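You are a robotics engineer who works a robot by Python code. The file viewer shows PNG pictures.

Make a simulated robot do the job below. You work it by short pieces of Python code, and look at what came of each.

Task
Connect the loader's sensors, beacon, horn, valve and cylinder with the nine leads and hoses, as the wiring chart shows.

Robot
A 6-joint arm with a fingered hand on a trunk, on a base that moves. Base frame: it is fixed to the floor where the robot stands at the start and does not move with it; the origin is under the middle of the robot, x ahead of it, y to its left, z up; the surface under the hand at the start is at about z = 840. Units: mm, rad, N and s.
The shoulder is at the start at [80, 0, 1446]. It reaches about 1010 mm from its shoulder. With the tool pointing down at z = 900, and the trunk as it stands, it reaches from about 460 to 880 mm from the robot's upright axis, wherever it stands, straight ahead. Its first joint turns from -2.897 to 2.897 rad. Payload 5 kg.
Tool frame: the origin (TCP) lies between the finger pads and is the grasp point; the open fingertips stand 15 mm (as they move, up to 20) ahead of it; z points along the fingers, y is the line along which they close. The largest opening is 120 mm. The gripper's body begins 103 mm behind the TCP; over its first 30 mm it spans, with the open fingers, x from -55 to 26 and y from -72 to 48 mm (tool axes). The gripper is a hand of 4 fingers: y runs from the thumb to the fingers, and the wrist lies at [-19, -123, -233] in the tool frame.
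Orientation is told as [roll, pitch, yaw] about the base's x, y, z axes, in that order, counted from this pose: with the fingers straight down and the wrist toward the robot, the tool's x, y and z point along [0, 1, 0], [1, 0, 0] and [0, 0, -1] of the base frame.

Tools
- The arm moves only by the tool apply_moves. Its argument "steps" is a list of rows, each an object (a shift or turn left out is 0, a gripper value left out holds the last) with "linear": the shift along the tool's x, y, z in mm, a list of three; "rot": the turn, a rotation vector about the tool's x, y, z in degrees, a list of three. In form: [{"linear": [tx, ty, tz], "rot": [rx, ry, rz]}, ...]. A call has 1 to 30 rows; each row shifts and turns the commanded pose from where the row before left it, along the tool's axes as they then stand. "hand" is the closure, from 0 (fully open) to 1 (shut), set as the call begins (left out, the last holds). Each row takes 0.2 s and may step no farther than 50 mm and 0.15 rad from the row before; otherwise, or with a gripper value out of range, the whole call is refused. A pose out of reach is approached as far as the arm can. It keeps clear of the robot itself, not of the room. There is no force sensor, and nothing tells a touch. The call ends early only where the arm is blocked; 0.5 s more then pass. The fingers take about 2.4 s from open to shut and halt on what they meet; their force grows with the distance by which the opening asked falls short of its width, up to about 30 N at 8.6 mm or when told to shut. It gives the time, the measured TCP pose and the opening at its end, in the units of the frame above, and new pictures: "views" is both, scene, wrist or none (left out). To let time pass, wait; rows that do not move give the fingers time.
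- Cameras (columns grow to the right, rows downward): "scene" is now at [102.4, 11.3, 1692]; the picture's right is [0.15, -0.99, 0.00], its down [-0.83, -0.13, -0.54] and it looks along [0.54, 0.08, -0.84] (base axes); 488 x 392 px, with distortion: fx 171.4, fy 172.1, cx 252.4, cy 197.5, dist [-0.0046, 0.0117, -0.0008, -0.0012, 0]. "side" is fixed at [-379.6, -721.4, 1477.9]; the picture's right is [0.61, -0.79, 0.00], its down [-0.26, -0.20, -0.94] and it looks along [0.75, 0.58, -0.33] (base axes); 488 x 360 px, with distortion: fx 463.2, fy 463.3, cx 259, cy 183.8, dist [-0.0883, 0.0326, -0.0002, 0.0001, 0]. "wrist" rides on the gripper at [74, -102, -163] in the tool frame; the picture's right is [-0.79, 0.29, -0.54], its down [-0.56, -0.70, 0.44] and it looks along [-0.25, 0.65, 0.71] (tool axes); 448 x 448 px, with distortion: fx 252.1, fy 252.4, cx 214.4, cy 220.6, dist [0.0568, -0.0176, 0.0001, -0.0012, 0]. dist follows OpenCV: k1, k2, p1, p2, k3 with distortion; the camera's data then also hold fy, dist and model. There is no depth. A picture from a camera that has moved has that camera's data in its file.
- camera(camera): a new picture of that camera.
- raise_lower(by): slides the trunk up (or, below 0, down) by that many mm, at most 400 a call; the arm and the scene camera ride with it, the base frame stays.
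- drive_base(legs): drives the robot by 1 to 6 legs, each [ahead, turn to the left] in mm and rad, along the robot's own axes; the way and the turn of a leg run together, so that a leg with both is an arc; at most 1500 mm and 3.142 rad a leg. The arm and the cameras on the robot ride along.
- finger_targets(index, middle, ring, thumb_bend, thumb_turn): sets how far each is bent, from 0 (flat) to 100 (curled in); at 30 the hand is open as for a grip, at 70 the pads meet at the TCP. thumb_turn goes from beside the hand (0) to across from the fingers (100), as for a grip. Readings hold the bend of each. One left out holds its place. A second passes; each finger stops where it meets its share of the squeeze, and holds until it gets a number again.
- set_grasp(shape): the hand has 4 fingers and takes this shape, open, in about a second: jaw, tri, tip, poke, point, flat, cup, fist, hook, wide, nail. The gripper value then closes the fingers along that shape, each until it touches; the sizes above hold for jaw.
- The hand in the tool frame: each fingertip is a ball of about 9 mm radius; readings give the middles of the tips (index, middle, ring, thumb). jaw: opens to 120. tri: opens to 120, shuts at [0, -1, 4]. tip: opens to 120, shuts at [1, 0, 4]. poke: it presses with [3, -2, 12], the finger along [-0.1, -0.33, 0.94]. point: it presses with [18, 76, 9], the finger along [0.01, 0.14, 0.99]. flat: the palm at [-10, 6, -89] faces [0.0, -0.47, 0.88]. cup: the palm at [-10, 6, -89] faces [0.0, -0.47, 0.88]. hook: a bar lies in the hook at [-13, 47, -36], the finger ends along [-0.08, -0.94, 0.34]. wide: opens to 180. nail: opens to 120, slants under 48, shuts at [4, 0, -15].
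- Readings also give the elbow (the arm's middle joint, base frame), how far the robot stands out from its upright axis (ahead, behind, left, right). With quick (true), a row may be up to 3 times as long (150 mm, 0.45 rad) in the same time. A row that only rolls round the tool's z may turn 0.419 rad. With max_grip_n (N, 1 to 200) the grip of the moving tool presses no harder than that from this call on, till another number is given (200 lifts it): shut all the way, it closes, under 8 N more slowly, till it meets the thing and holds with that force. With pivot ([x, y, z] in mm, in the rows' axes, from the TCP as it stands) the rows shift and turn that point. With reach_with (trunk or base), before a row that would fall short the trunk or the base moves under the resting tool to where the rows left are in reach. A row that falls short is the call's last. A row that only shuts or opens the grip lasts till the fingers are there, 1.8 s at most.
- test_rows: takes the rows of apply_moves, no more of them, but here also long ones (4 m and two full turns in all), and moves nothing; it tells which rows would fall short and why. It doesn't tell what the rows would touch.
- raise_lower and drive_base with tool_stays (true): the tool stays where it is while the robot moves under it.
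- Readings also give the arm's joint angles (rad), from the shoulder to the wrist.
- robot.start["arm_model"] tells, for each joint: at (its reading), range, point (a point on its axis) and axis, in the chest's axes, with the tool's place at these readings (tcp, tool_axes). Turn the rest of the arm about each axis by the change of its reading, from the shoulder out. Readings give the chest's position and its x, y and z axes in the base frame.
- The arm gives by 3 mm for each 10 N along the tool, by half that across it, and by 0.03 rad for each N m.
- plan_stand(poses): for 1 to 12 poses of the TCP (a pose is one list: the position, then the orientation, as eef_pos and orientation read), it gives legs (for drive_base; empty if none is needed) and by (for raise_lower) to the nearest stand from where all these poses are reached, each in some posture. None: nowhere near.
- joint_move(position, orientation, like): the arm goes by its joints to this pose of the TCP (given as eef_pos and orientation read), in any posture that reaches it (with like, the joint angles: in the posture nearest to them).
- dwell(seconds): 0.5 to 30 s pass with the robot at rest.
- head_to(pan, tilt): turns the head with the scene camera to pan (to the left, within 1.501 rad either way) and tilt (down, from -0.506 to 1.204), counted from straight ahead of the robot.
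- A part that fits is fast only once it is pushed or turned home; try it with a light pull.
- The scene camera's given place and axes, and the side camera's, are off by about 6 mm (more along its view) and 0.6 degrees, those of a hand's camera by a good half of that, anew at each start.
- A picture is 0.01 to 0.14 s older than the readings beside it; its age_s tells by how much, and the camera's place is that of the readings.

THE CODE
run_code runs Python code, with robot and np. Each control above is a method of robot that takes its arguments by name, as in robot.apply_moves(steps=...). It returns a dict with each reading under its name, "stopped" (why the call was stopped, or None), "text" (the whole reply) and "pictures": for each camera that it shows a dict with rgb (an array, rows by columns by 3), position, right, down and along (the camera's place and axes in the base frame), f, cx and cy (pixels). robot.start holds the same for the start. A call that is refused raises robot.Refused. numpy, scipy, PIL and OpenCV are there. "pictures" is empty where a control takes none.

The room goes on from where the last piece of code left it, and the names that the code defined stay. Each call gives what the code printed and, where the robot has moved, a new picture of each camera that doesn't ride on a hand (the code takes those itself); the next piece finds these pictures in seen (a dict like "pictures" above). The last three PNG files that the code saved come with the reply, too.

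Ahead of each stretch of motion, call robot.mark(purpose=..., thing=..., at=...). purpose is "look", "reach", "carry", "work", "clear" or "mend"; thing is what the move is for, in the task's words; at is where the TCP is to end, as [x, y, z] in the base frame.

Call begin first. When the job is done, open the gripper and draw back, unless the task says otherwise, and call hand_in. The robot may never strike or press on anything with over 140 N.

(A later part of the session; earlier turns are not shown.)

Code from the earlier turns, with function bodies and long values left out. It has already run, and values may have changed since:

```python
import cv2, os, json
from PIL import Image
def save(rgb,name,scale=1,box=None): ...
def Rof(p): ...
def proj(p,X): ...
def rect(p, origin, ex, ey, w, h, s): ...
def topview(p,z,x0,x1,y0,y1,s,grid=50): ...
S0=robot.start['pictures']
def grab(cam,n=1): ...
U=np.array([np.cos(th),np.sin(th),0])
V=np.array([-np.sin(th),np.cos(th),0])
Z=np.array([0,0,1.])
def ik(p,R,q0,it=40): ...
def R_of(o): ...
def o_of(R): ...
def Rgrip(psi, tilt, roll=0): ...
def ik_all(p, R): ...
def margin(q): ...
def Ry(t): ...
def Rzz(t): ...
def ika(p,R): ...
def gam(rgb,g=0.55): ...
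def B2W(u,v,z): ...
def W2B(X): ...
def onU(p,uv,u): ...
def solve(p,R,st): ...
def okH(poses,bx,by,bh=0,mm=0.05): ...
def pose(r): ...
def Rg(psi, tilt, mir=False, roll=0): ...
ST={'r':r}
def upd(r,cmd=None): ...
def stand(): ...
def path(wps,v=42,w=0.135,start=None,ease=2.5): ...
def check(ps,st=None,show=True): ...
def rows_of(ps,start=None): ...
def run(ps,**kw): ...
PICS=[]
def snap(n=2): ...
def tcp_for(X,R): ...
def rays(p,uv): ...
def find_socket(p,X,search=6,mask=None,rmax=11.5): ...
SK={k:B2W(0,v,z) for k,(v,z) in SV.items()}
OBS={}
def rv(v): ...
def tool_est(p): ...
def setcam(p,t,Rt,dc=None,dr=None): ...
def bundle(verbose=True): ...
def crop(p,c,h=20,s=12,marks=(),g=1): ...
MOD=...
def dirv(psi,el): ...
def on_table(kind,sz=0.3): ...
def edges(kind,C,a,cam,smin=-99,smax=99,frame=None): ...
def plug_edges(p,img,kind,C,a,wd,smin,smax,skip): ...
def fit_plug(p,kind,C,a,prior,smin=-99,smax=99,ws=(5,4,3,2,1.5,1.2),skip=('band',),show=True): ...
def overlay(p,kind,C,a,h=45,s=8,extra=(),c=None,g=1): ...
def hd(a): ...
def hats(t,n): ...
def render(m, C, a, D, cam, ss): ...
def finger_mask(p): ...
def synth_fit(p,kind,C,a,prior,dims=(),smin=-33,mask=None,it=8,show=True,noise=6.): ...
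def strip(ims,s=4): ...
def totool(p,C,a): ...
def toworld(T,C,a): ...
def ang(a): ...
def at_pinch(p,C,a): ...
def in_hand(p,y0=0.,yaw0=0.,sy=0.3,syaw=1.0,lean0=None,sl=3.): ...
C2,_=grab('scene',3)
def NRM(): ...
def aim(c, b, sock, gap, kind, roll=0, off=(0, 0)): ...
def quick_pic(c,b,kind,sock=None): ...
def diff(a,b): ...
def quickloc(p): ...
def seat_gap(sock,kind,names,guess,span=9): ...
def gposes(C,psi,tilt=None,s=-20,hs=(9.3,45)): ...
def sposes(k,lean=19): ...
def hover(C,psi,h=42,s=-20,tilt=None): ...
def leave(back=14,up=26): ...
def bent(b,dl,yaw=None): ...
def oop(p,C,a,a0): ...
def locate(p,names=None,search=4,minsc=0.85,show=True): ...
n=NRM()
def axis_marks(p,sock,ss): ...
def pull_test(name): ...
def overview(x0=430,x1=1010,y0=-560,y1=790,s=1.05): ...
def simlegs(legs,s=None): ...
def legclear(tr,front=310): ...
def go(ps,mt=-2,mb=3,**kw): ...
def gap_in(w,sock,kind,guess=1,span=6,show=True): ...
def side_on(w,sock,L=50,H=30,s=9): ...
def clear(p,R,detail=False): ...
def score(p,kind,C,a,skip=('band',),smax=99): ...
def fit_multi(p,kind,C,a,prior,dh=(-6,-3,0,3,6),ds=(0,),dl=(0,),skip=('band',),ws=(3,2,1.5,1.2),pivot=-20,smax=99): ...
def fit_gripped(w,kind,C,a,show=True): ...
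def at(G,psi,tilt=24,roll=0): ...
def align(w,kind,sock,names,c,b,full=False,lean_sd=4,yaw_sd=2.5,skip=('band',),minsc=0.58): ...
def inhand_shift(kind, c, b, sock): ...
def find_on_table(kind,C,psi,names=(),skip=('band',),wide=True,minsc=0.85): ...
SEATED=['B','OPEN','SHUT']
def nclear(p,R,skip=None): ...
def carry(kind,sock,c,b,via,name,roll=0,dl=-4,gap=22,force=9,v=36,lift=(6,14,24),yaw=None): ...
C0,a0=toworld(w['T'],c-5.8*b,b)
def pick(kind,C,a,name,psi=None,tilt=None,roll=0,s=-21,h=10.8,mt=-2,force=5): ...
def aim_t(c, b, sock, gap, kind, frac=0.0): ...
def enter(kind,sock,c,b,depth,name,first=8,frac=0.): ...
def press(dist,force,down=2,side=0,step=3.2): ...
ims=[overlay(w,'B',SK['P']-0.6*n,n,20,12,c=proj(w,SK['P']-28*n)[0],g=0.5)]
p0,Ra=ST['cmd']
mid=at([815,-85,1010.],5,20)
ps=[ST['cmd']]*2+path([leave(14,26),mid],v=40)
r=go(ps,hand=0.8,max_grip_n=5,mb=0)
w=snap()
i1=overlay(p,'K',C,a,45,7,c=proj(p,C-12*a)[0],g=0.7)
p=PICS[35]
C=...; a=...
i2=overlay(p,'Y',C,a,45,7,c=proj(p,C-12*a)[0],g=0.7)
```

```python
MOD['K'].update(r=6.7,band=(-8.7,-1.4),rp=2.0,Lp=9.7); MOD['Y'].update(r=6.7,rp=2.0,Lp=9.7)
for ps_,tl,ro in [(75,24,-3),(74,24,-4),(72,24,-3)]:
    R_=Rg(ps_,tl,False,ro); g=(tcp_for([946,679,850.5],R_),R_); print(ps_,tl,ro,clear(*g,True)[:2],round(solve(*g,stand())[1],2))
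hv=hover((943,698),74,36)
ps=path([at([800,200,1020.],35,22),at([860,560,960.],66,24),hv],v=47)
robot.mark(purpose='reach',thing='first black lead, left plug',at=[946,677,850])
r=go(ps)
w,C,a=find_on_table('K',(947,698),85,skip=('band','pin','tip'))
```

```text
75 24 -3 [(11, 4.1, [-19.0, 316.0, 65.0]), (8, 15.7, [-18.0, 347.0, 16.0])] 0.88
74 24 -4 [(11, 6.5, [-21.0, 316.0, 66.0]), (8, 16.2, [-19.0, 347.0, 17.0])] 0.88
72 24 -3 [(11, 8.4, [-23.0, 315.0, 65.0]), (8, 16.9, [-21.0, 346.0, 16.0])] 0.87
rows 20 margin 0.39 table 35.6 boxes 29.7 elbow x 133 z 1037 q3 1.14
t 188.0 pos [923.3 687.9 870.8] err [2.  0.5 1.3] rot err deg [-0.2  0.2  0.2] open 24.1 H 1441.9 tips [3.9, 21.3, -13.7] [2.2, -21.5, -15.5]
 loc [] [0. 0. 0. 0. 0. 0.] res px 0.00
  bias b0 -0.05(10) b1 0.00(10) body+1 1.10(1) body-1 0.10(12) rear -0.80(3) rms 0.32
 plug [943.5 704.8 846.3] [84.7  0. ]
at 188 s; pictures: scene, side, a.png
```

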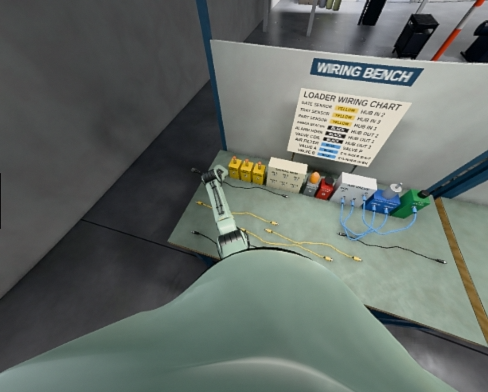

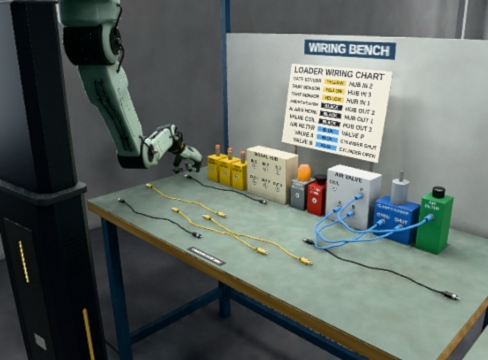

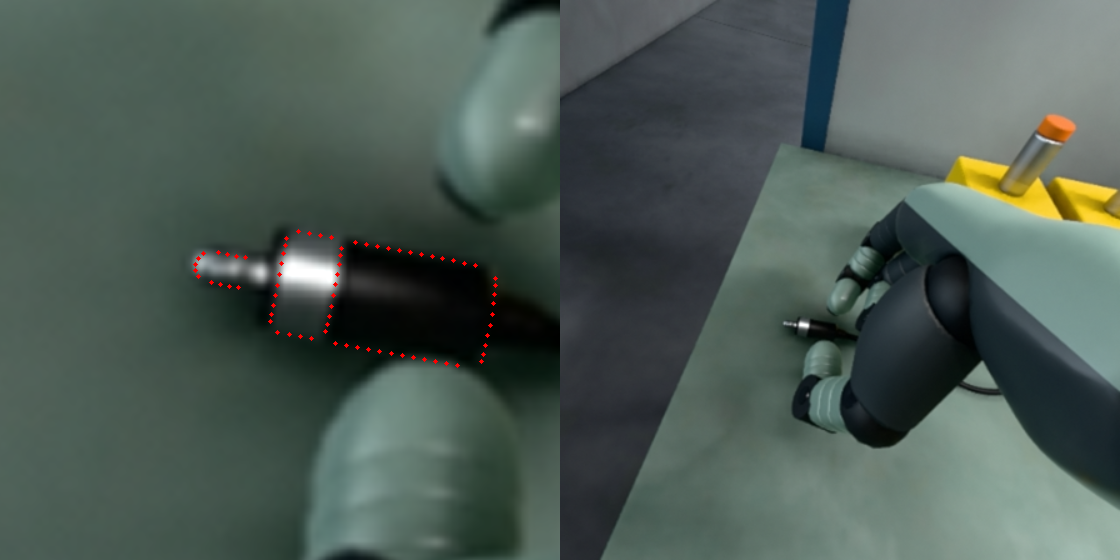

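```python
R_=Rg(77,24,False,-2); print(clear(tcp_for(np.r_[C[:2],850.6]-20.5*a,R_),R_,True)[:1])
w,c,b=pick('K',C,a,'first black lead, left plug',psi=77,roll=-2,s=-20.5,h=10.9,mt=-2.5)
for G in [(860,600,1040),(800,450,1230),(790,330,1310),(800,200,1190)]:
    print(G,[(ps_,tl,round(float(solve(*at(G,ps_,tl),stand())[1]),2)) for ps_ in (70,45,20) for tl in (30,50,70)])
```

```text
[(11, 5.2, [-20.0, 321.0, 65.0])]
rows 5 margin 0.89 table 0.6 boxes 5.2 elbow x 277 z 1101 q3 0.92
t 189.2 pos [945.8 685.4 835.4] err [ 2.  -1.6  0.3] rot err deg [ 0.5 -0.1 -0.4] open 24.1 H 1441.9 tips [3.9, 21.3, -13.7] [2.2, -21.5, -15.5]
t 190.7 pos [945.6 685.  835.8] err [ 1.8 -2.   0.7] rot err deg [ 0.5 -0.2 -0.4] open 6.6 H 1441.1 tips [4.9, 11.5, -14.3] [3.0, -17.0, -15.5]
 loc [] [0. 0. 0. 0. 0. 0.] res px 0.00
  bias b0 0.00(10) b1 0.00(10) body-1 -0.10(12) pin-1 0.65(4) tip -0.40(5) rms 0.33
 gripped [944.5 704.1 846.4] [83.8 -0.3] tool [20.5 -4.9 -1.7] [24.7 -7.2] (array([-2.1,  0.5,  4.6]), np.float64(-20.640556047495778))
(860, 600, 1040) [(70, 30, 0.64), (70, 50, 0.67), (70, 70, 0.77), (45, 30, 0.48), (45, 50, 0.7), (45, 70, 0.76), (20, 30, 0.25), (20, 50, 0.53), (20, 70, 0.45)]
(800, 450, 1230) [(70, 30, -0.03), (70, 50, 0.14), (70, 70, 0.19), (45, 30, -0.07), (45, 50, 0.07), (45, 70, 0.08), (20, 30, -0.13), (20, 50, 0.18), (20, 70, 0.18)]
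(790, 330, 1310) [(70, 30, -0.28), (70, 50, 0.04), (70, 70, 0.17), (45, 30, -0.34), (45, 50, -0.04), (45, 70, -0.06), (20, 30, -0.29), (20, 50, -0.03), (20, 70, -0.07)]
(800, 200, 1190) [(70, 30, 0.07), (70, 50, 0.28), (70, 70, 0.49), (45, 30, 0.09), (45, 50, 0.18), (45, 70, 0.26), (20, 30, 0.05), (20, 50, 0.1), (20, 70, 0.13)]
at 191 s; pictures: scene, side, g.png
```

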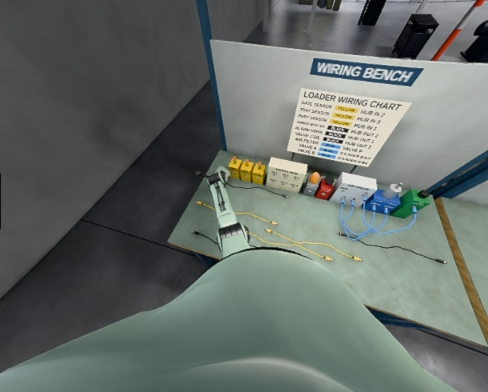

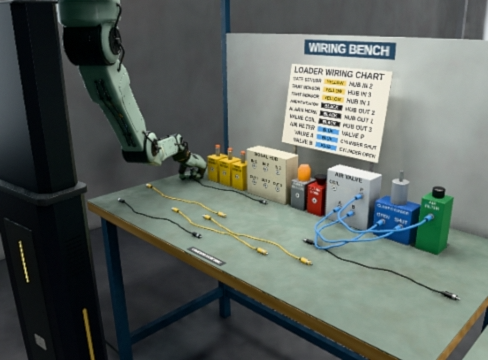

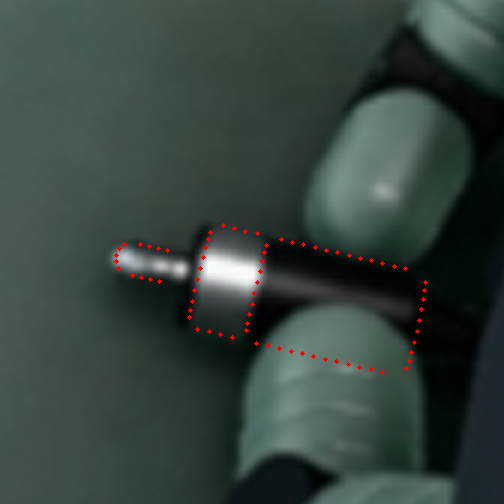

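```python
def jsteps(ps):
    Q=np.array([solve(*x,stand())[0] for x in [ST['cmd']]+ps]); print(' max joint step',np.abs(np.diff(Q,axis=0)).max(0).round(2).tolist(),'q5 range',Q[:,5].min().round(2),Q[:,5].max().round(2))
def carry(kind,sock,c,b,via,name,roll=0,dl=-4,gap=22,force=9,v=36,lift=(6,14,24),yaw=None,dry=False,w_=0.135):
    p0,Ra=ST['cmd']; b1=bent(b,dl,yaw); c1=c+21*(b1-b); tg=aim(c1,b1,sock,gap,kind,roll); ST['roll']=roll
    up=[(p0+(k*Z if np.ndim(k)==0 else np.array(k)),Ra) for k in lift]; ps=up+path(list(via)+[tg],v=v,w=w_,start=up[-1],ease=1.5)
    fin=aim(c1,b1,sock,-MOD[kind]['Lp'],kind,roll); print(' neighbours on the way',min((nclear(*x) for x in ps),key=lambda t:t[0]),'seated',nclear(*fin),np.round(clear(*fin),1),round(float(solve(*fin,stand())[1]),2))
    if dry: o=check(ps); jsteps(ps); return ps
    robot.mark(purpose='carry',thing=name,at=tg[0].tolist())
    go(ps,hand=1.0,max_grip_n=force,mt=-2.5); w=snap(); save(w['rgb'],'w.png',1.3); return w,c1,b1
via=[at([850,590,1060.],80,42),at([800,460,1245.],82,60),at([795,350,1312.],82,66),at([800,230,1220.],70,55),at([822,110,1040.],35,32)]
ps=carry('K','HORN',c,b,via,'',dl=-2,gap=32,v=47,lift=([-1,0,6],[-3,0,14],[-9,0,26]),dry=True)
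print(robot.test_rows(steps=rows_of(ps[:30]))['text'])
```

```text
neighbours on the way (62.8, 'A', 2) seated (49.4, 'A', 2) [50.7 10.6] 0.66
rows 32 margin 0.23 table 7.9 boxes 5.3 elbow x 161 z 1043 q3 0.96
 max joint step [0.12, 0.08, 0.0, 0.22, 0.16, 0.09, 0.16] q5 range -1.75 -0.72
every row is in reach
fingertips at the last pose, as now bent (base frame): [[855.0, 43.0, 923.0], [821.0, 60.0, 961.0], [798.0, 65.0, 961.0], [855.0, 71.0, 925.0]]
at 191 s; pictures: scene, side
```

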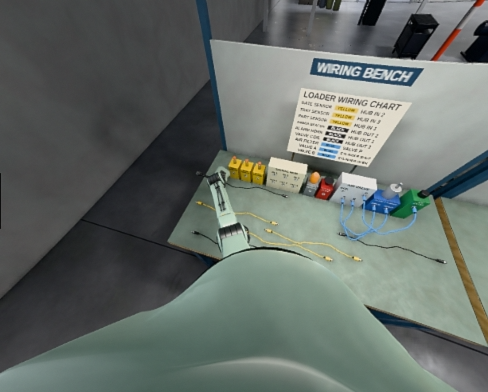

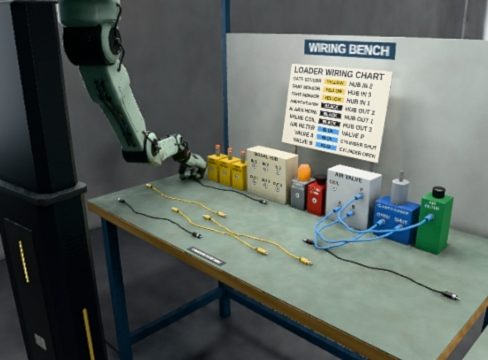

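```python
p0,Ra=ST['cmd']; up=[(p0+np.array(k),Ra) for k in ([-1,0,6],[-3,0,14],[-9,0,26])]
ps=up+path(via[:3],v=46,start=up[-1],ease=1.5)
robot.mark(purpose='carry',thing='first black lead to ALARM HORN',at=aim(c,b,'HORN',32,'K')[0].tolist())
go(ps,hand=1.0,max_grip_n=10,mt=-2.5)
w=snap(); d,_=grab('side',2)
Image.fromarray(np.hstack([crop(d,(250,135),90,4,[],0.8),cv2.resize(w['rgb'],(720,720),interpolation=cv2.INTER_CUBIC)])).save('a.png')
```

```text
rows 17 margin 0.24 table 7.9 boxes 5.3 elbow x 195 z 1050 q3 0.96
t 194.6 pos [ 797.   361.7 1304.7] err [-0.8 -0.7  2.3] rot err deg [-0.1  0.2 -0. ] open 3.7 H 1441.1 tips [5.1, 9.2, -14.0] [3.6, -15.6, -15.5]
at 195 s; pictures: scene, side, a.png
```

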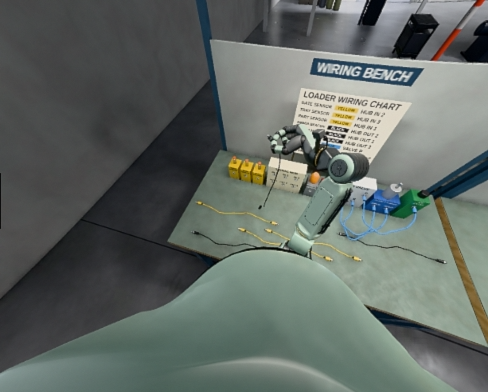

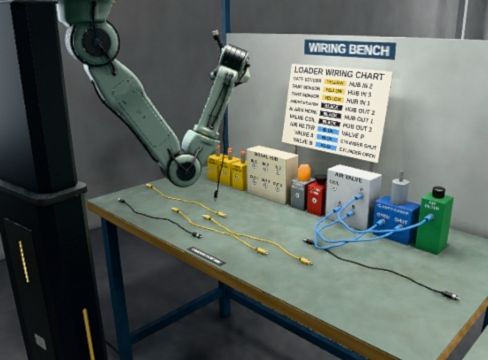

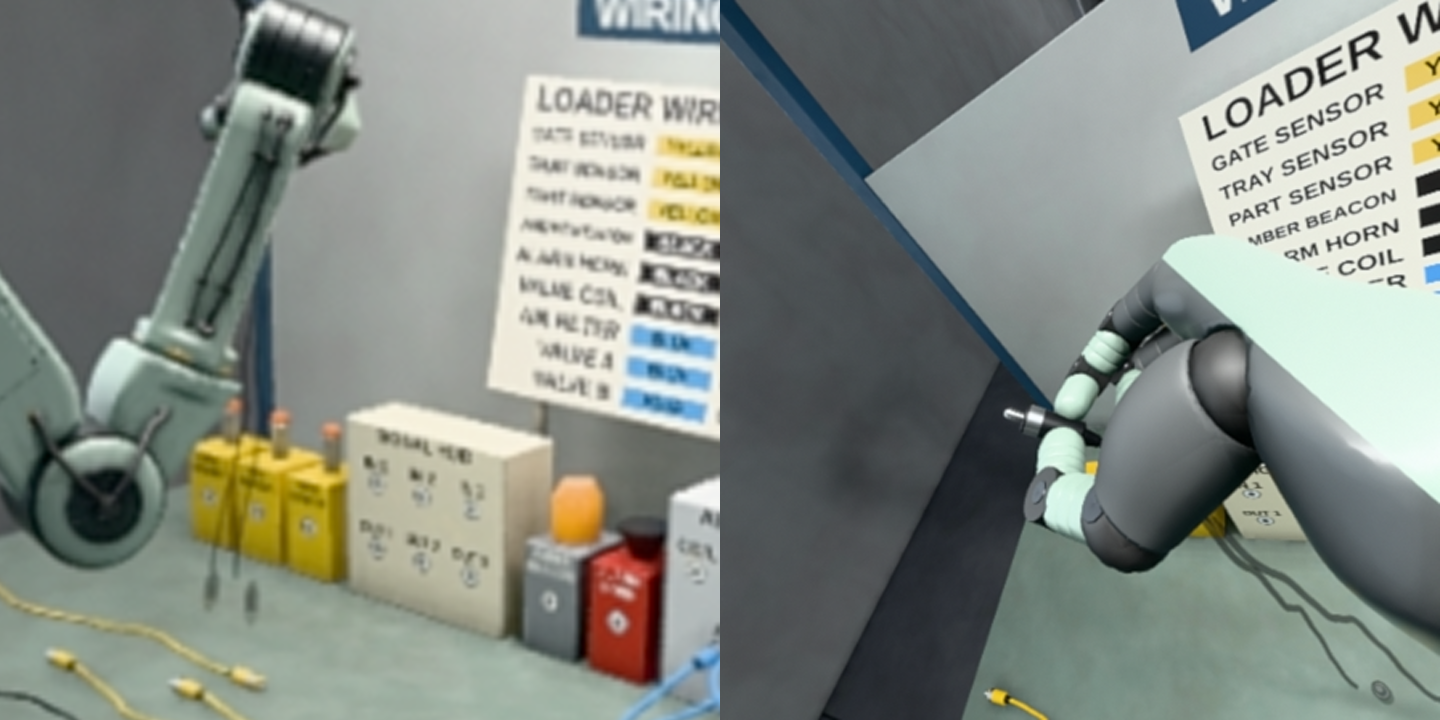

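```python
w,c1,b1=carry('K','HORN',c,b,[at([797,300,1280.],80,63),at([802,205,1190.],66,52),at([824,105,1030.],33,31)],'first black lead to ALARM HORN',dl=-2,gap=32,v=44,lift=(-2,),force=10)
c,b=align(w,'K','HORN',['HORN','COIL','BEACON'],c1,b1)
d,_=grab('side',2); Image.fromarray(topview(d,846,600,1000,-100,600,1.4,50)).save('b.png')
```

```text
neighbours on the way (62.8, 'A', 2) seated (49.4, 'A', 2) [50.7 10.6] 0.66
rows 18 margin 0.28 table 50.7 boxes 52.3 elbow x 161 z 1043 q3 1.44
t 199.7 pos [866.9  48.  884.7] err [ 3.4 -0.   0.1] rot err deg [-0.2  0.1  0. ] open 3.7 H 1441.1 tips [5.1, 9.2, -14.0] [3.6, -15.6, -15.5]
60 {'HORN': (0.9, [0.1, 0.5]), 'COIL': (0.58, [0.3, 1.2]), 'BEACON': (0.87, [0.4, 0.6])}
 loc ['HORN', 'COIL', 'BEACON'] [ 0.2 -0.1  0.8 -0.3  0.8  0.4] res px 0.20
  bias b0 -0.10(10) b1 -0.10(10) body-1 0.10(9) pin+1 0.15(4) rear 0.00(3) tip -0.30(5) rms 0.34
 plug [-7.5  0.5] tool [21.3 -4.7 -1.5] [22.1 -5.1] (array([-2.2,  0.4,  5.4]), np.float64(-20.76284255613164)) tip-socket [-27.8   0.1   0.8]
at 200 s; pictures: scene, side, w.png, a.png, b.png
```

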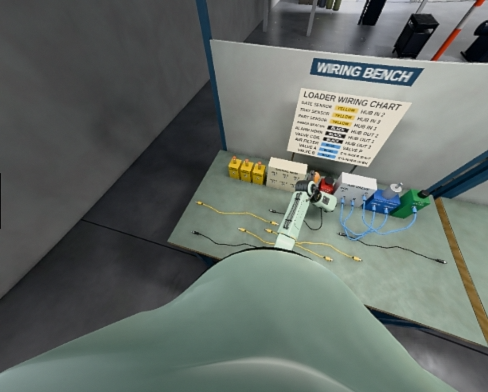

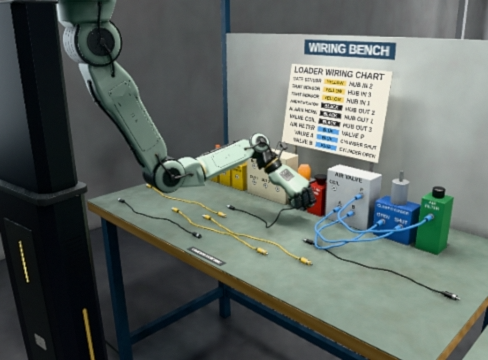

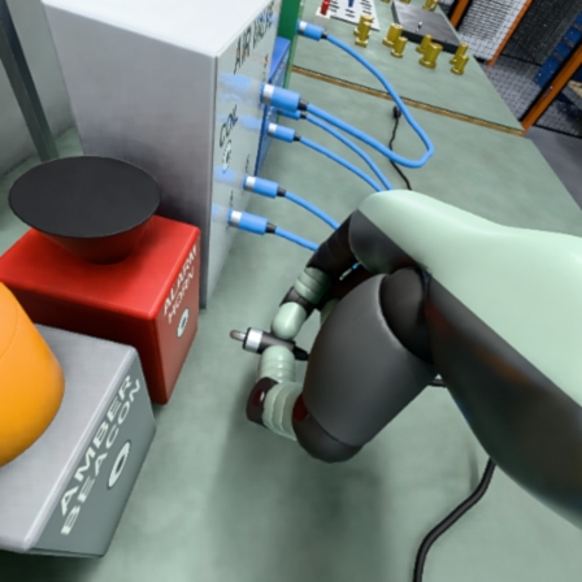

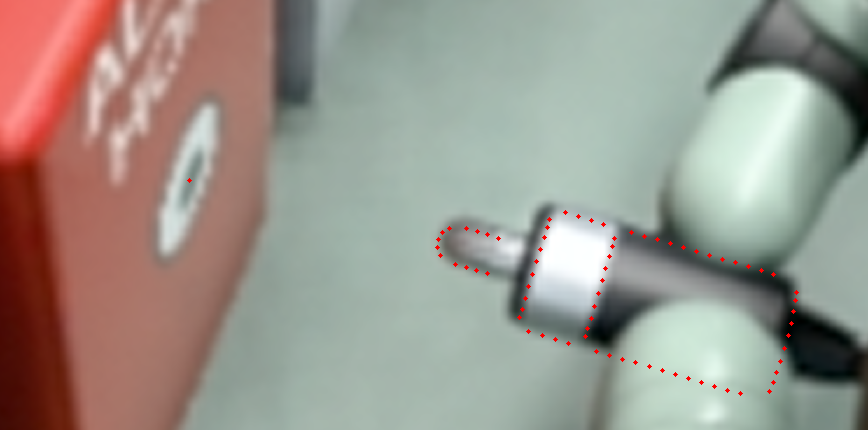

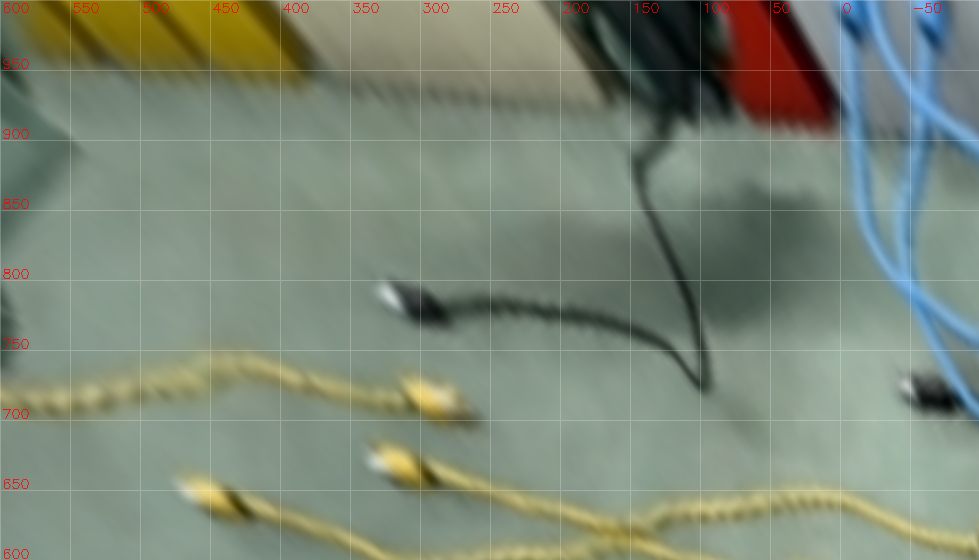

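```python
OBS.pop((w['id'],'COIL')); c,b=align(w,'K','HORN',['HORN','BEACON'],c,b)
w,g,s,gap,i1=enter('K','HORN',c,b,4,'first black lead into ALARM HORN',first=6,frac=0.7); ims=[i1]
if g<2.5 and s>6:
    press(gap+7,18,down=1.5,step=2.5); w,g,s,gap,i2=inhand_shift('K',c,b,'HORN'); ims.append(i2)
Image.fromarray(np.hstack(ims)).save('a.png')
```

```text
60 {'HORN': (0.9, [0.1, 0.5]), 'BEACON': (0.87, [0.4, 0.6])}
 loc ['HORN', 'BEACON'] [ 0.2 -0.1  0.4  0.2 -0.1 -0.9] res px 0.08
  bias b0 -0.05(10) b1 -0.10(10) body-1 0.10(9) pin+1 0.15(4) rear 0.00(3) tip -0.30(5) rms 0.34
 plug [-7.7  0.3] tool [21.3 -4.6 -1.5] [22.3 -5. ] (array([-2.2,  0.4,  5.5]), np.float64(-20.756297777596327)) tip-socket [-27.8   0.    0.3]
rows 7 margin 0.62 table 51.5 boxes 17.5 elbow x 242 z 1069 q3 1.31
t 201.3 pos [895.9  44.1 887.1] err [-2.7 -0.5  1.7] rot err deg [-0.1 -0.1 -0.1] open 3.8 H 1441.1 tips [5.1, 9.2, -14.0] [3.6, -15.6, -15.5]
 loc [] [0. 0. 0. 0. 0. 0.] res px 0.00
 slid 0.2 (support 17) face-socket [-9.2 -0.6  1.7] chest -0.0001
rows 8 margin 0.67 table 50.0 boxes 1.3 elbow x 270 z 1083 q3 1.23
t 203.9 pos [908.1  43.  883.2] err [-6.6 -0.  -0.7] rot err deg [ 0.  -0.2 -0.4] open 2.9 H 1441.3 tips [9.2, 8.4, -13.6] [0.6, -15.2, -16.2]
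 loc [] [0. 0. 0. 0. 0. 0.] res px 0.00
 slid 7.0 (support 12) face-socket [-3.4 -1.  -1.6] chest 0.0009
at 204 s; pictures: scene, side, a.png
```

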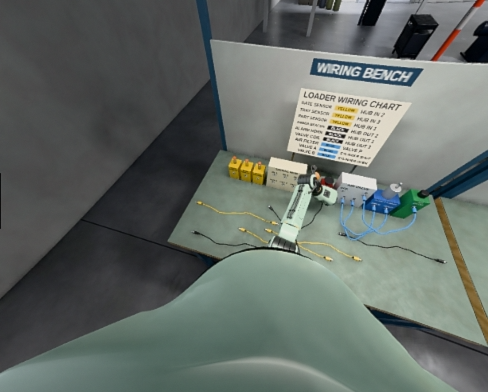

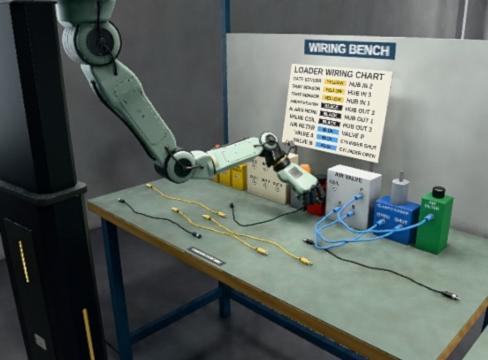

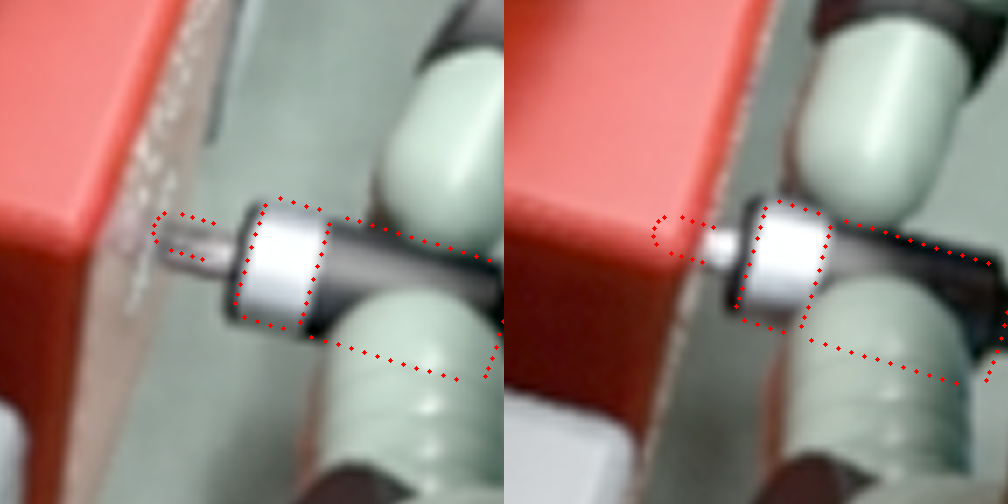

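```python
def regrip(kind,sock,gap,name,lean=26,roll=0,force=26,s=21):
    ST['cmd']=pose(ST['r']) if 'T' not in PICS[-1] else PICS[-1]['T']
    return None
pc=ST['cmd']; Tm=w['T']; Rn=Rg(-6.5,26); G=SK['HORN']-(3.5+21)*n
# the command stands ahead of the hand by the arm's give plus its usual offset; take the give back first
back=3.9; st=(pc[0]-back*n,pc[1]); off=st[0]-Tm[0]
ps=[(pc[0]-2*n,pc[1]),st,st]+path([(tcp_for(G,Rn)+off,Rn)],v=6,w=0.05,start=st)
robot.mark(purpose='mend',thing='first black lead in ALARM HORN, better grip',at=ps[-1][0].tolist())
go(ps,hand=0.84,max_grip_n=5,mb=0)
w=snap(); quickloc(w); C,a=gap_in(w,'HORN','K',3,5); print(at_pinch(w,C,a)); Image.fromarray(overlay(w,'K',C,a,36,8,g=0.7)).save('a.png')
```

```text
rows 7 margin 0.68 table 45.3 boxes 3.3 elbow x 255 z 1076 q3 1.23
t 205.7 pos [904.   46.2 880.8] err [-2.1 -0.4  1.4] rot err deg [ 0.  -0.3 -0.1] open 20.5 H 1442.1 tips [3.8, 18.6, -15.1] [1.2, -19.8, -16.7]
 loc [] [0. 0. 0. 0. 0. 0.] res px 0.00
  HORN face-socket [-2.7  0.2 -0.1]
(array([-0.4,  0.4,  0.8]), np.float64(-22.319978755794963))
at 206 s; pictures: scene, side, a.png
```

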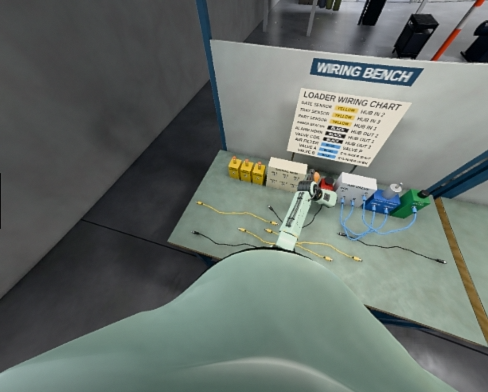

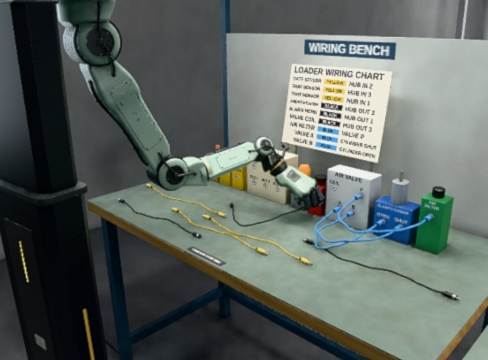

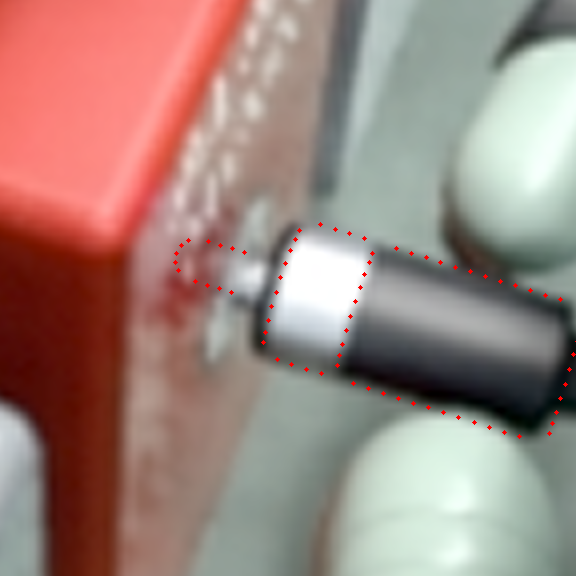

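```python
robot.mark(purpose='work',thing='press the black plug home in ALARM HORN',at=(ST['cmd'][0]+3*n).tolist())
run([ST['cmd']],hand=1.0,max_grip_n=26)
c,b=totool(w,C,a)
press(11,26,down=0,step=2.5); w,g,s,gap,i2=inhand_shift('K',c,b,'HORN'); Image.fromarray(i2).save('a.png')
```

```text
t 207.4 pos [904.3  45.7 880.9] err [-1.8 -0.9  1.5] rot err deg [ 0.1 -0.2 -0.2] open 6.6 H 1442.1 tips [5.2, 12.6, -15.3] [3.0, -13.7, -16.7]
rows 6 margin 0.78 table 45.3 boxes 1.7 elbow x 253 z 1076 q3 1.30
t 208.8 pos [908.5  44.7 881.5] err [-8.5 -0.8  2.1] rot err deg [ 0.  -0.2 -0.3] open 7.7 H 1440.5 tips [5.2, 12.6, -15.3] [1.4, -13.9, -17.7]
 loc [] [0. 0. 0. 0. 0. 0.] res px 0.00
 slid 2.0 (support 16) face-socket [-0.2 -1.8  0.8] chest 0.0017
at 209 s; pictures: scene, side, a.png
```

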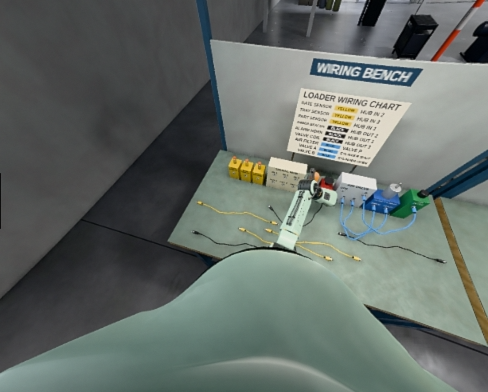

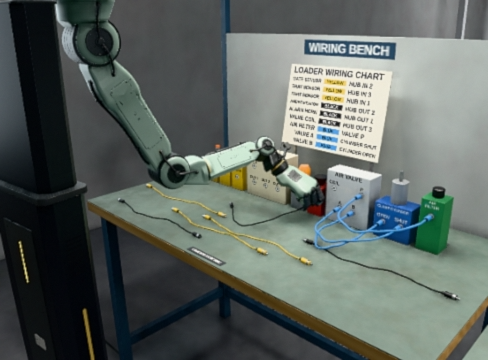

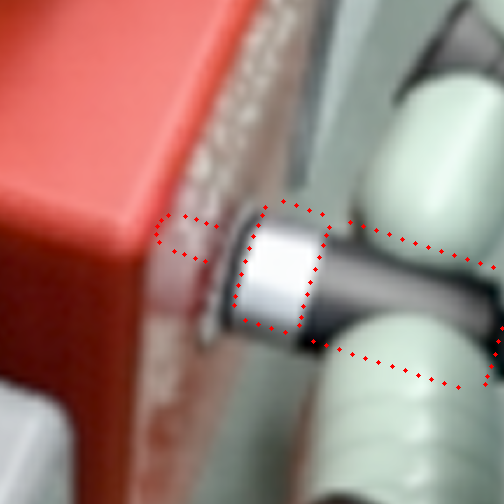

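```python
def pull_test(name,force=3,give=None):
    p0,Ra=ST['cmd']; n=NRM(); back=max((p0-pose(ST['r'])[0])@n,0) if give is None else give
    robot.mark(purpose='work',thing='light pull on '+name,at=(p0-(back+5)*n).tolist())
    r=run([(p0-k*n,Ra) for k in (back*0.6,back,back+1,back+2.5,back+4.5)],hand=1.0,max_grip_n=force); print(' chest',r['chest axes'][0][2]); return r
def post_check(sock,kind,refs=()):
    w=snap(); quickloc(w); C,a=gap_in(w,sock,kind,1,7); print(' pinch',at_pinch(w,C,a))
    for k,kd in refs: gap_in(w,k,kd)
    Image.fromarray(side_on(w,sock)).save('b.png'); return w
def look(x0,x1,y0,y1,s=1.5):
    d,_=grab('side',2); c_,_=grab('scene',2); ST['D'],ST['C']=d,c_
    Image.fromarray(np.hstack([topview(c_,846,x0,x1,y0,y1,s,50),topview(d,846,x0,x1,y0,y1,s,50)])).save('a.png')
r=pull_test('the black plug in ALARM HORN',give=7); w=post_check('HORN','K'); look(640,960,0,450)
```

```text
t 210.3 pos [905.5  45.3 882.3] err [-0.1 -1.3  2.9] rot err deg [-0.1 -0.2 -0.1] open 7.8 H 1441.7 tips [4.2, 12.5, -13.7] [3.7, -16.1, -17.3]
 chest -0.0003
 loc [] [0. 0. 0. 0. 0. 0.] res px 0.00
  HORN face-socket [-0.   0.4 -0. ]
 pinch (array([-1.4,  0.3,  2.8]), np.float64(-22.190466817727316))
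at 210 s; pictures: scene, side, b.png, a.png
```

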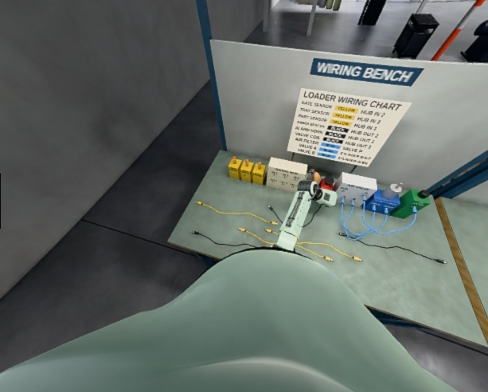

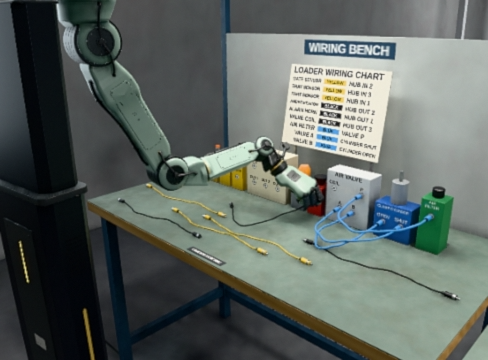

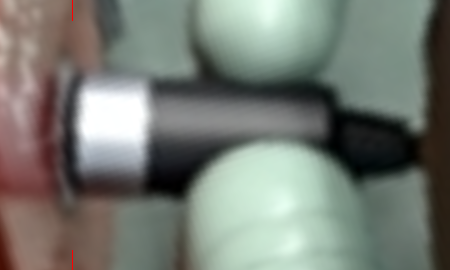

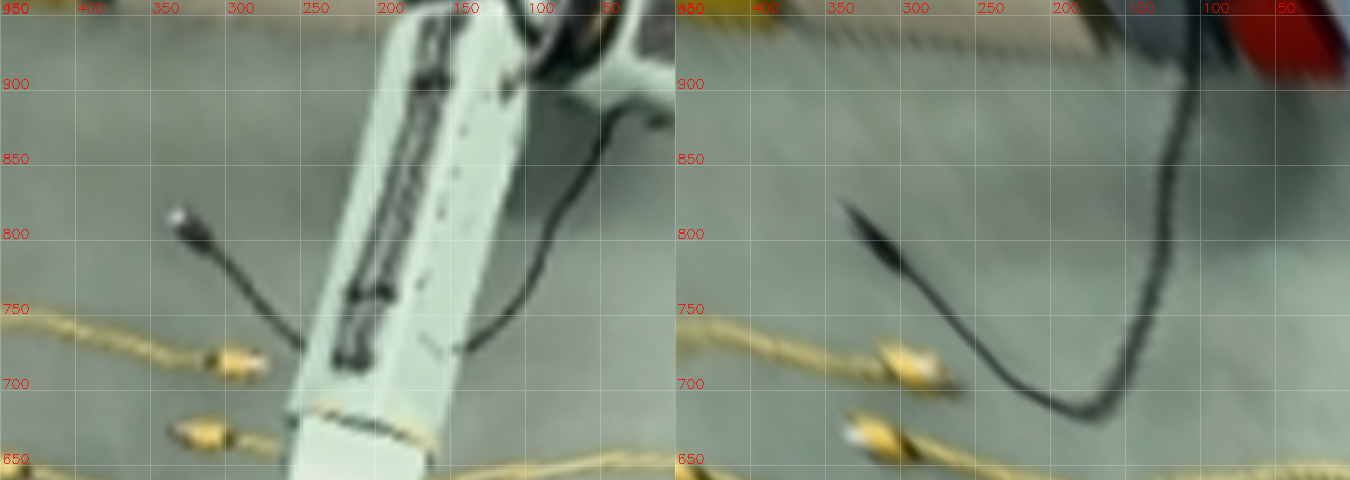

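```python
SEATED.append('HORN'); ST['cmd']=w['T']
hv=hover((816,332),47,36)
ps=[ST['cmd']]*2+path([leave(12,26),at([835,170,945.],18,24),hv],v=45)
robot.mark(purpose='clear',thing='plug in ALARM HORN, on to the other plug',at=hv[0].tolist())
r=go(ps,hand=0.8,max_grip_n=5)
w,C,a=find_on_table('K',(816,332),47,['OUT1','OUT2','OUT3','IN1','IN2','IN3','PART','TRAY'],skip=('band','pin','tip'))
```

```text
rows 13 margin 0.60 table 35.6 boxes 13.7 elbow x 69 z 1033 q3 1.35
t 214.1 pos [791.7 332.3 870.2] err [-0.2 -0.1  0.7] rot err deg [-0.2  0.2  0. ] open 24.2 H 1440.4 tips [4.0, 22.1, -13.9] [2.0, -22.6, -16.6]
 loc ['OUT1', 'OUT2', 'OUT3', 'IN1', 'IN2', 'IN3', 'PART'] [-0.4  0.   0.3  0.5 -0.5 -0.3] res px 0.07
  bias b0 -0.10(10) b1 -0.10(10) body+1 -0.30(3) body-1 0.00(12) rear 0.25(6) rms 0.24
 plug [814.9 333.7 846.3] [48.  0.]
at 214 s; pictures: scene, side, a.png
```

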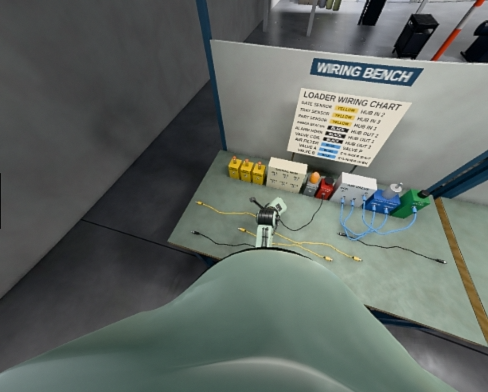

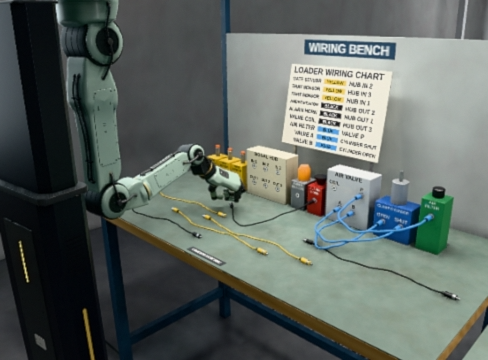

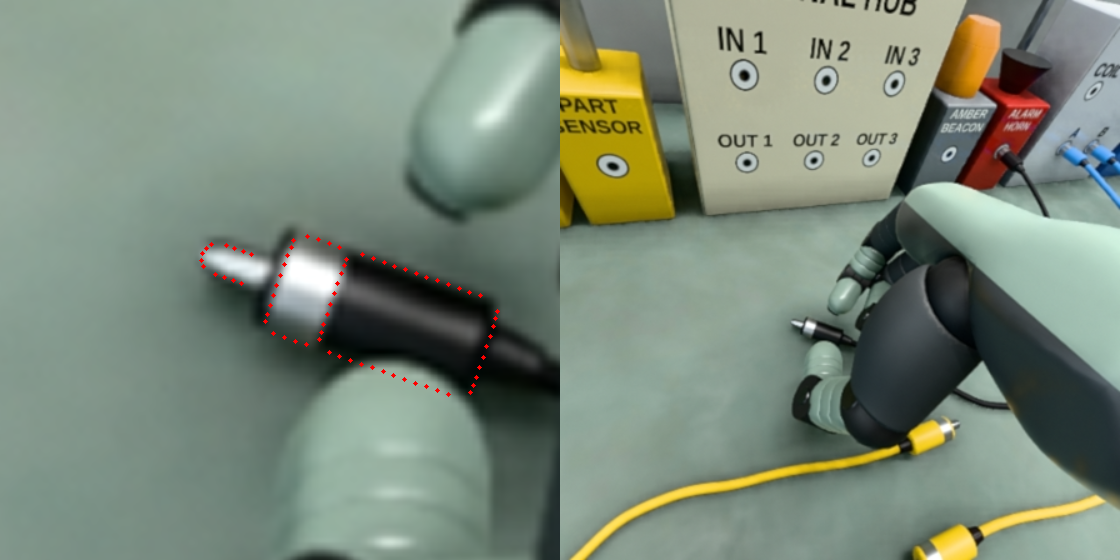

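```python
cn,_=grab('scene',3); dn,_=grab('side',3)
ey=np.array([-44.,0,-296]); ey/=np.linalg.norm(ey); eyw=ey[0]*U+ey[2]*Z
ims=[rect(p_,B2W(160,-190,455),-V,eyw,190,270,2.4) for p_ in (C0,C2,cn,dn)]
ref=cv2.cvtColor(ims[3],cv2.COLOR_RGB2GRAY).astype(np.float32); acc=[ims[3].astype(float)]
for im in ims[:3]:
    M=np.eye(2,3,dtype=np.float32)
    try:
        _,M=cv2.findTransformECC(cv2.GaussianBlur(ref,(0,0),5),cv2.GaussianBlur(cv2.cvtColor(im,cv2.COLOR_RGB2GRAY).astype(np.float32),(0,0),5),M,cv2.MOTION_AFFINE,(3,200,1e-6))
        acc.append(cv2.warpAffine(im,M,ref.shape[::-1],flags=cv2.INTER_CUBIC+cv2.WARP_INVERSE_MAP,borderMode=cv2.BORDER_REPLICATE).astype(float))
    except Exception as e: print('no fit')
Image.fromarray(np.hstack([ims[2],ims[3],np.mean(acc[1:],0).astype(np.uint8)])).save('a.png')
```

```text
Traceback (most recent call last):
  File "code101", line 4, in <module>
    ims=[rect(p_,B2W(160,-190,455),-V,eyw,190,270,2.4) for p_ in (C0,C2,cn,dn)]
         ~~~~^^^^^^^^^^^^^^^^^^^^^^^^^^^^^^^^^^^^^^^^^
  File "code2", line 30, in rect
    q=proj(p,X.reshape(-1,3)).reshape(uu.shape+(2,)).astype(np.float32)
      ~~~~^^^^^^^^^^^^^^^^^^^
  File "code2", line 10, in proj
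    X=np.atleast_2d(np.array(X,float)); c=(X-p['position'])@Rof(p).T
                                             ~^^^^^^^^^^^^
IndexError: only integers, slices (`:`), ellipsis (`...`), numpy.newaxis (`None`) and integer or boolean arrays are valid indices
at 214 s; pictures: none, as the robot has not moved
```

```python
ims=[rect(p_,B2W(160,-190,455),-V,eyw,190,270,2.4) for p_ in (S0['scene'],C2,cn,dn)]
ref=cv2.cvtColor(ims[3],cv2.COLOR_RGB2GRAY).astype(np.float32); acc=[]
ref=cv2.cvtColor(ims[2],cv2.COLOR_RGB2GRAY).astype(np.float32)
for im in ims[:3]:
    M=np.eye(2,3,dtype=np.float32)
    try:
        _,M=cv2.findTransformECC(cv2.GaussianBlur(ref,(0,0),5),cv2.GaussianBlur(cv2.cvtColor(im,cv2.COLOR_RGB2GRAY).astype(np.float32),(0,0),5),M,cv2.MOTION_AFFINE,(3,200,1e-6))
        acc.append(cv2.warpAffine(im,M,ref.shape[::-1],flags=cv2.INTER_CUBIC+cv2.WARP_INVERSE_MAP,borderMode=cv2.BORDER_REPLICATE).astype(float))
    except Exception as e: print('no fit')
Image.fromarray(np.hstack([ims[2],ims[3],np.mean(acc,0).astype(np.uint8)])).save('a.png')
```

```text
at 214 s; pictures: a.png
```

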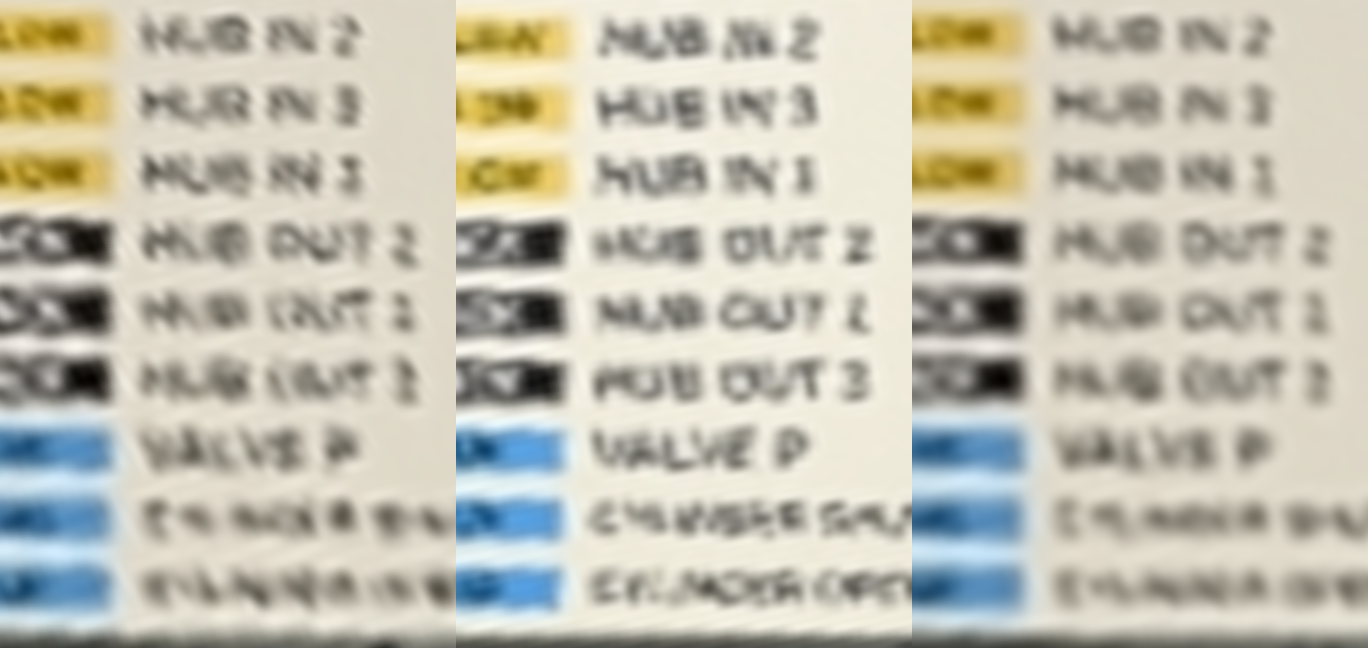

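```python
w,c,b=pick('K',C,a,'first black lead, other plug',s=-21.5,h=10.4,mt=-2.5)
w,c1,b1=carry('K','OUT1',c,b,[at([850,330,897.],20,23)],'first black lead to HUB OUT 1',dl=-2,gap=30,force=9)
c,b=align(w,'K','OUT1',['OUT1','OUT2','OUT3','IN1','IN2','IN3'],c1,b1,minsc=0.62)
```

```text
rows 5 margin 0.65 table 0.7 boxes 105.0 elbow x 73 z 1032 q3 1.80
t 215.6 pos [802.  319.7 834.6] err [-1.3  0.4  0. ] rot err deg [0.1 0.1 0.1] open 24.2 H 1440.5 tips [3.4, 20.5, -15.3] [3.3, -22.0, -17.6]
t 216.3 pos [801.7 319.8 834.3] err [-1.6  0.5 -0.3] rot err deg [0.1 0.1 0.1] open 13.7 H 1440.4 tips [5.3, 13.2, -13.9] [3.0, -16.8, -17.0]
t 217.2 pos [801.7 319.7 834.2] err [-1.6  0.4 -0.9] rot err deg [0.1 0.1 0.1] open 8.5 H 1440.4 tips [5.0, 12.4, -13.7] [3.0, -16.8, -17.0]
 loc [] [0. 0. 0. 0. 0. 0.] res px 0.00
  bias b0 -0.10(10) b1 -0.05(10) body+1 0.50(2) body-1 -0.10(12) pin-1 0.20(4) rear -0.15(2) tip -0.10(5) rms 0.35
 gripped [812.7 335.9 846.2] [48.7 -0.1] tool [23.4 -2.3 -3.1] [24.1 -0.7] (array([-1.3,  0.2,  3. ]), np.float64(-22.75790343402169))
 neighbours on the way (200.5, 'HORN', 11) seated (224.7, 'HORN', 2) [48.5 14.1] 0.43
rows 12 margin 0.36 table 5.9 boxes 53.9 elbow x 78 z 1032 q3 1.35
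t 220.1 pos [894.  336.7 884.2] err [ 2.5 -0.1  1.9] rot err deg [-0.2  0.1  0.2] open 4.9 H 1440.4 tips [4.7, 11.0, -14.1] [3.0, -16.2, -15.0]
68 {'OUT1': (0.81, [0.1, 0.5]), 'OUT2': (0.76, [0.2, 0.5]), 'OUT3': (0.82, [0.1, 0.5]), 'IN1': (0.85, [0.1, 0.9]), 'IN2': (0.77, [-0.0, 0.8]), 'IN3': (0.62, [-0.0, 0.8])}
 loc ['OUT1', 'OUT2', 'OUT3', 'IN1', 'IN2', 'IN3'] [ 0.1 -0.   0.6  0.2 -0.5  0.5] res px 0.10
  bias b0 -0.05(10) b1 -0.10(10) body+1 -0.05(2) body-1 0.10(9) pin+1 0.15(4) rear -0.20(3) tip 0.20(5) rms 0.30
 plug [-0.4 -2.5] tool [23.5 -4.4 -2. ] [24.6 -5.5] (array([-1.3,  0.4,  3. ]), np.float64(-23.15695914928331)) tip-socket [-27.7   3.1  -0.3]
at 220 s; pictures: scene, side, g.png, w.png, a.png
```

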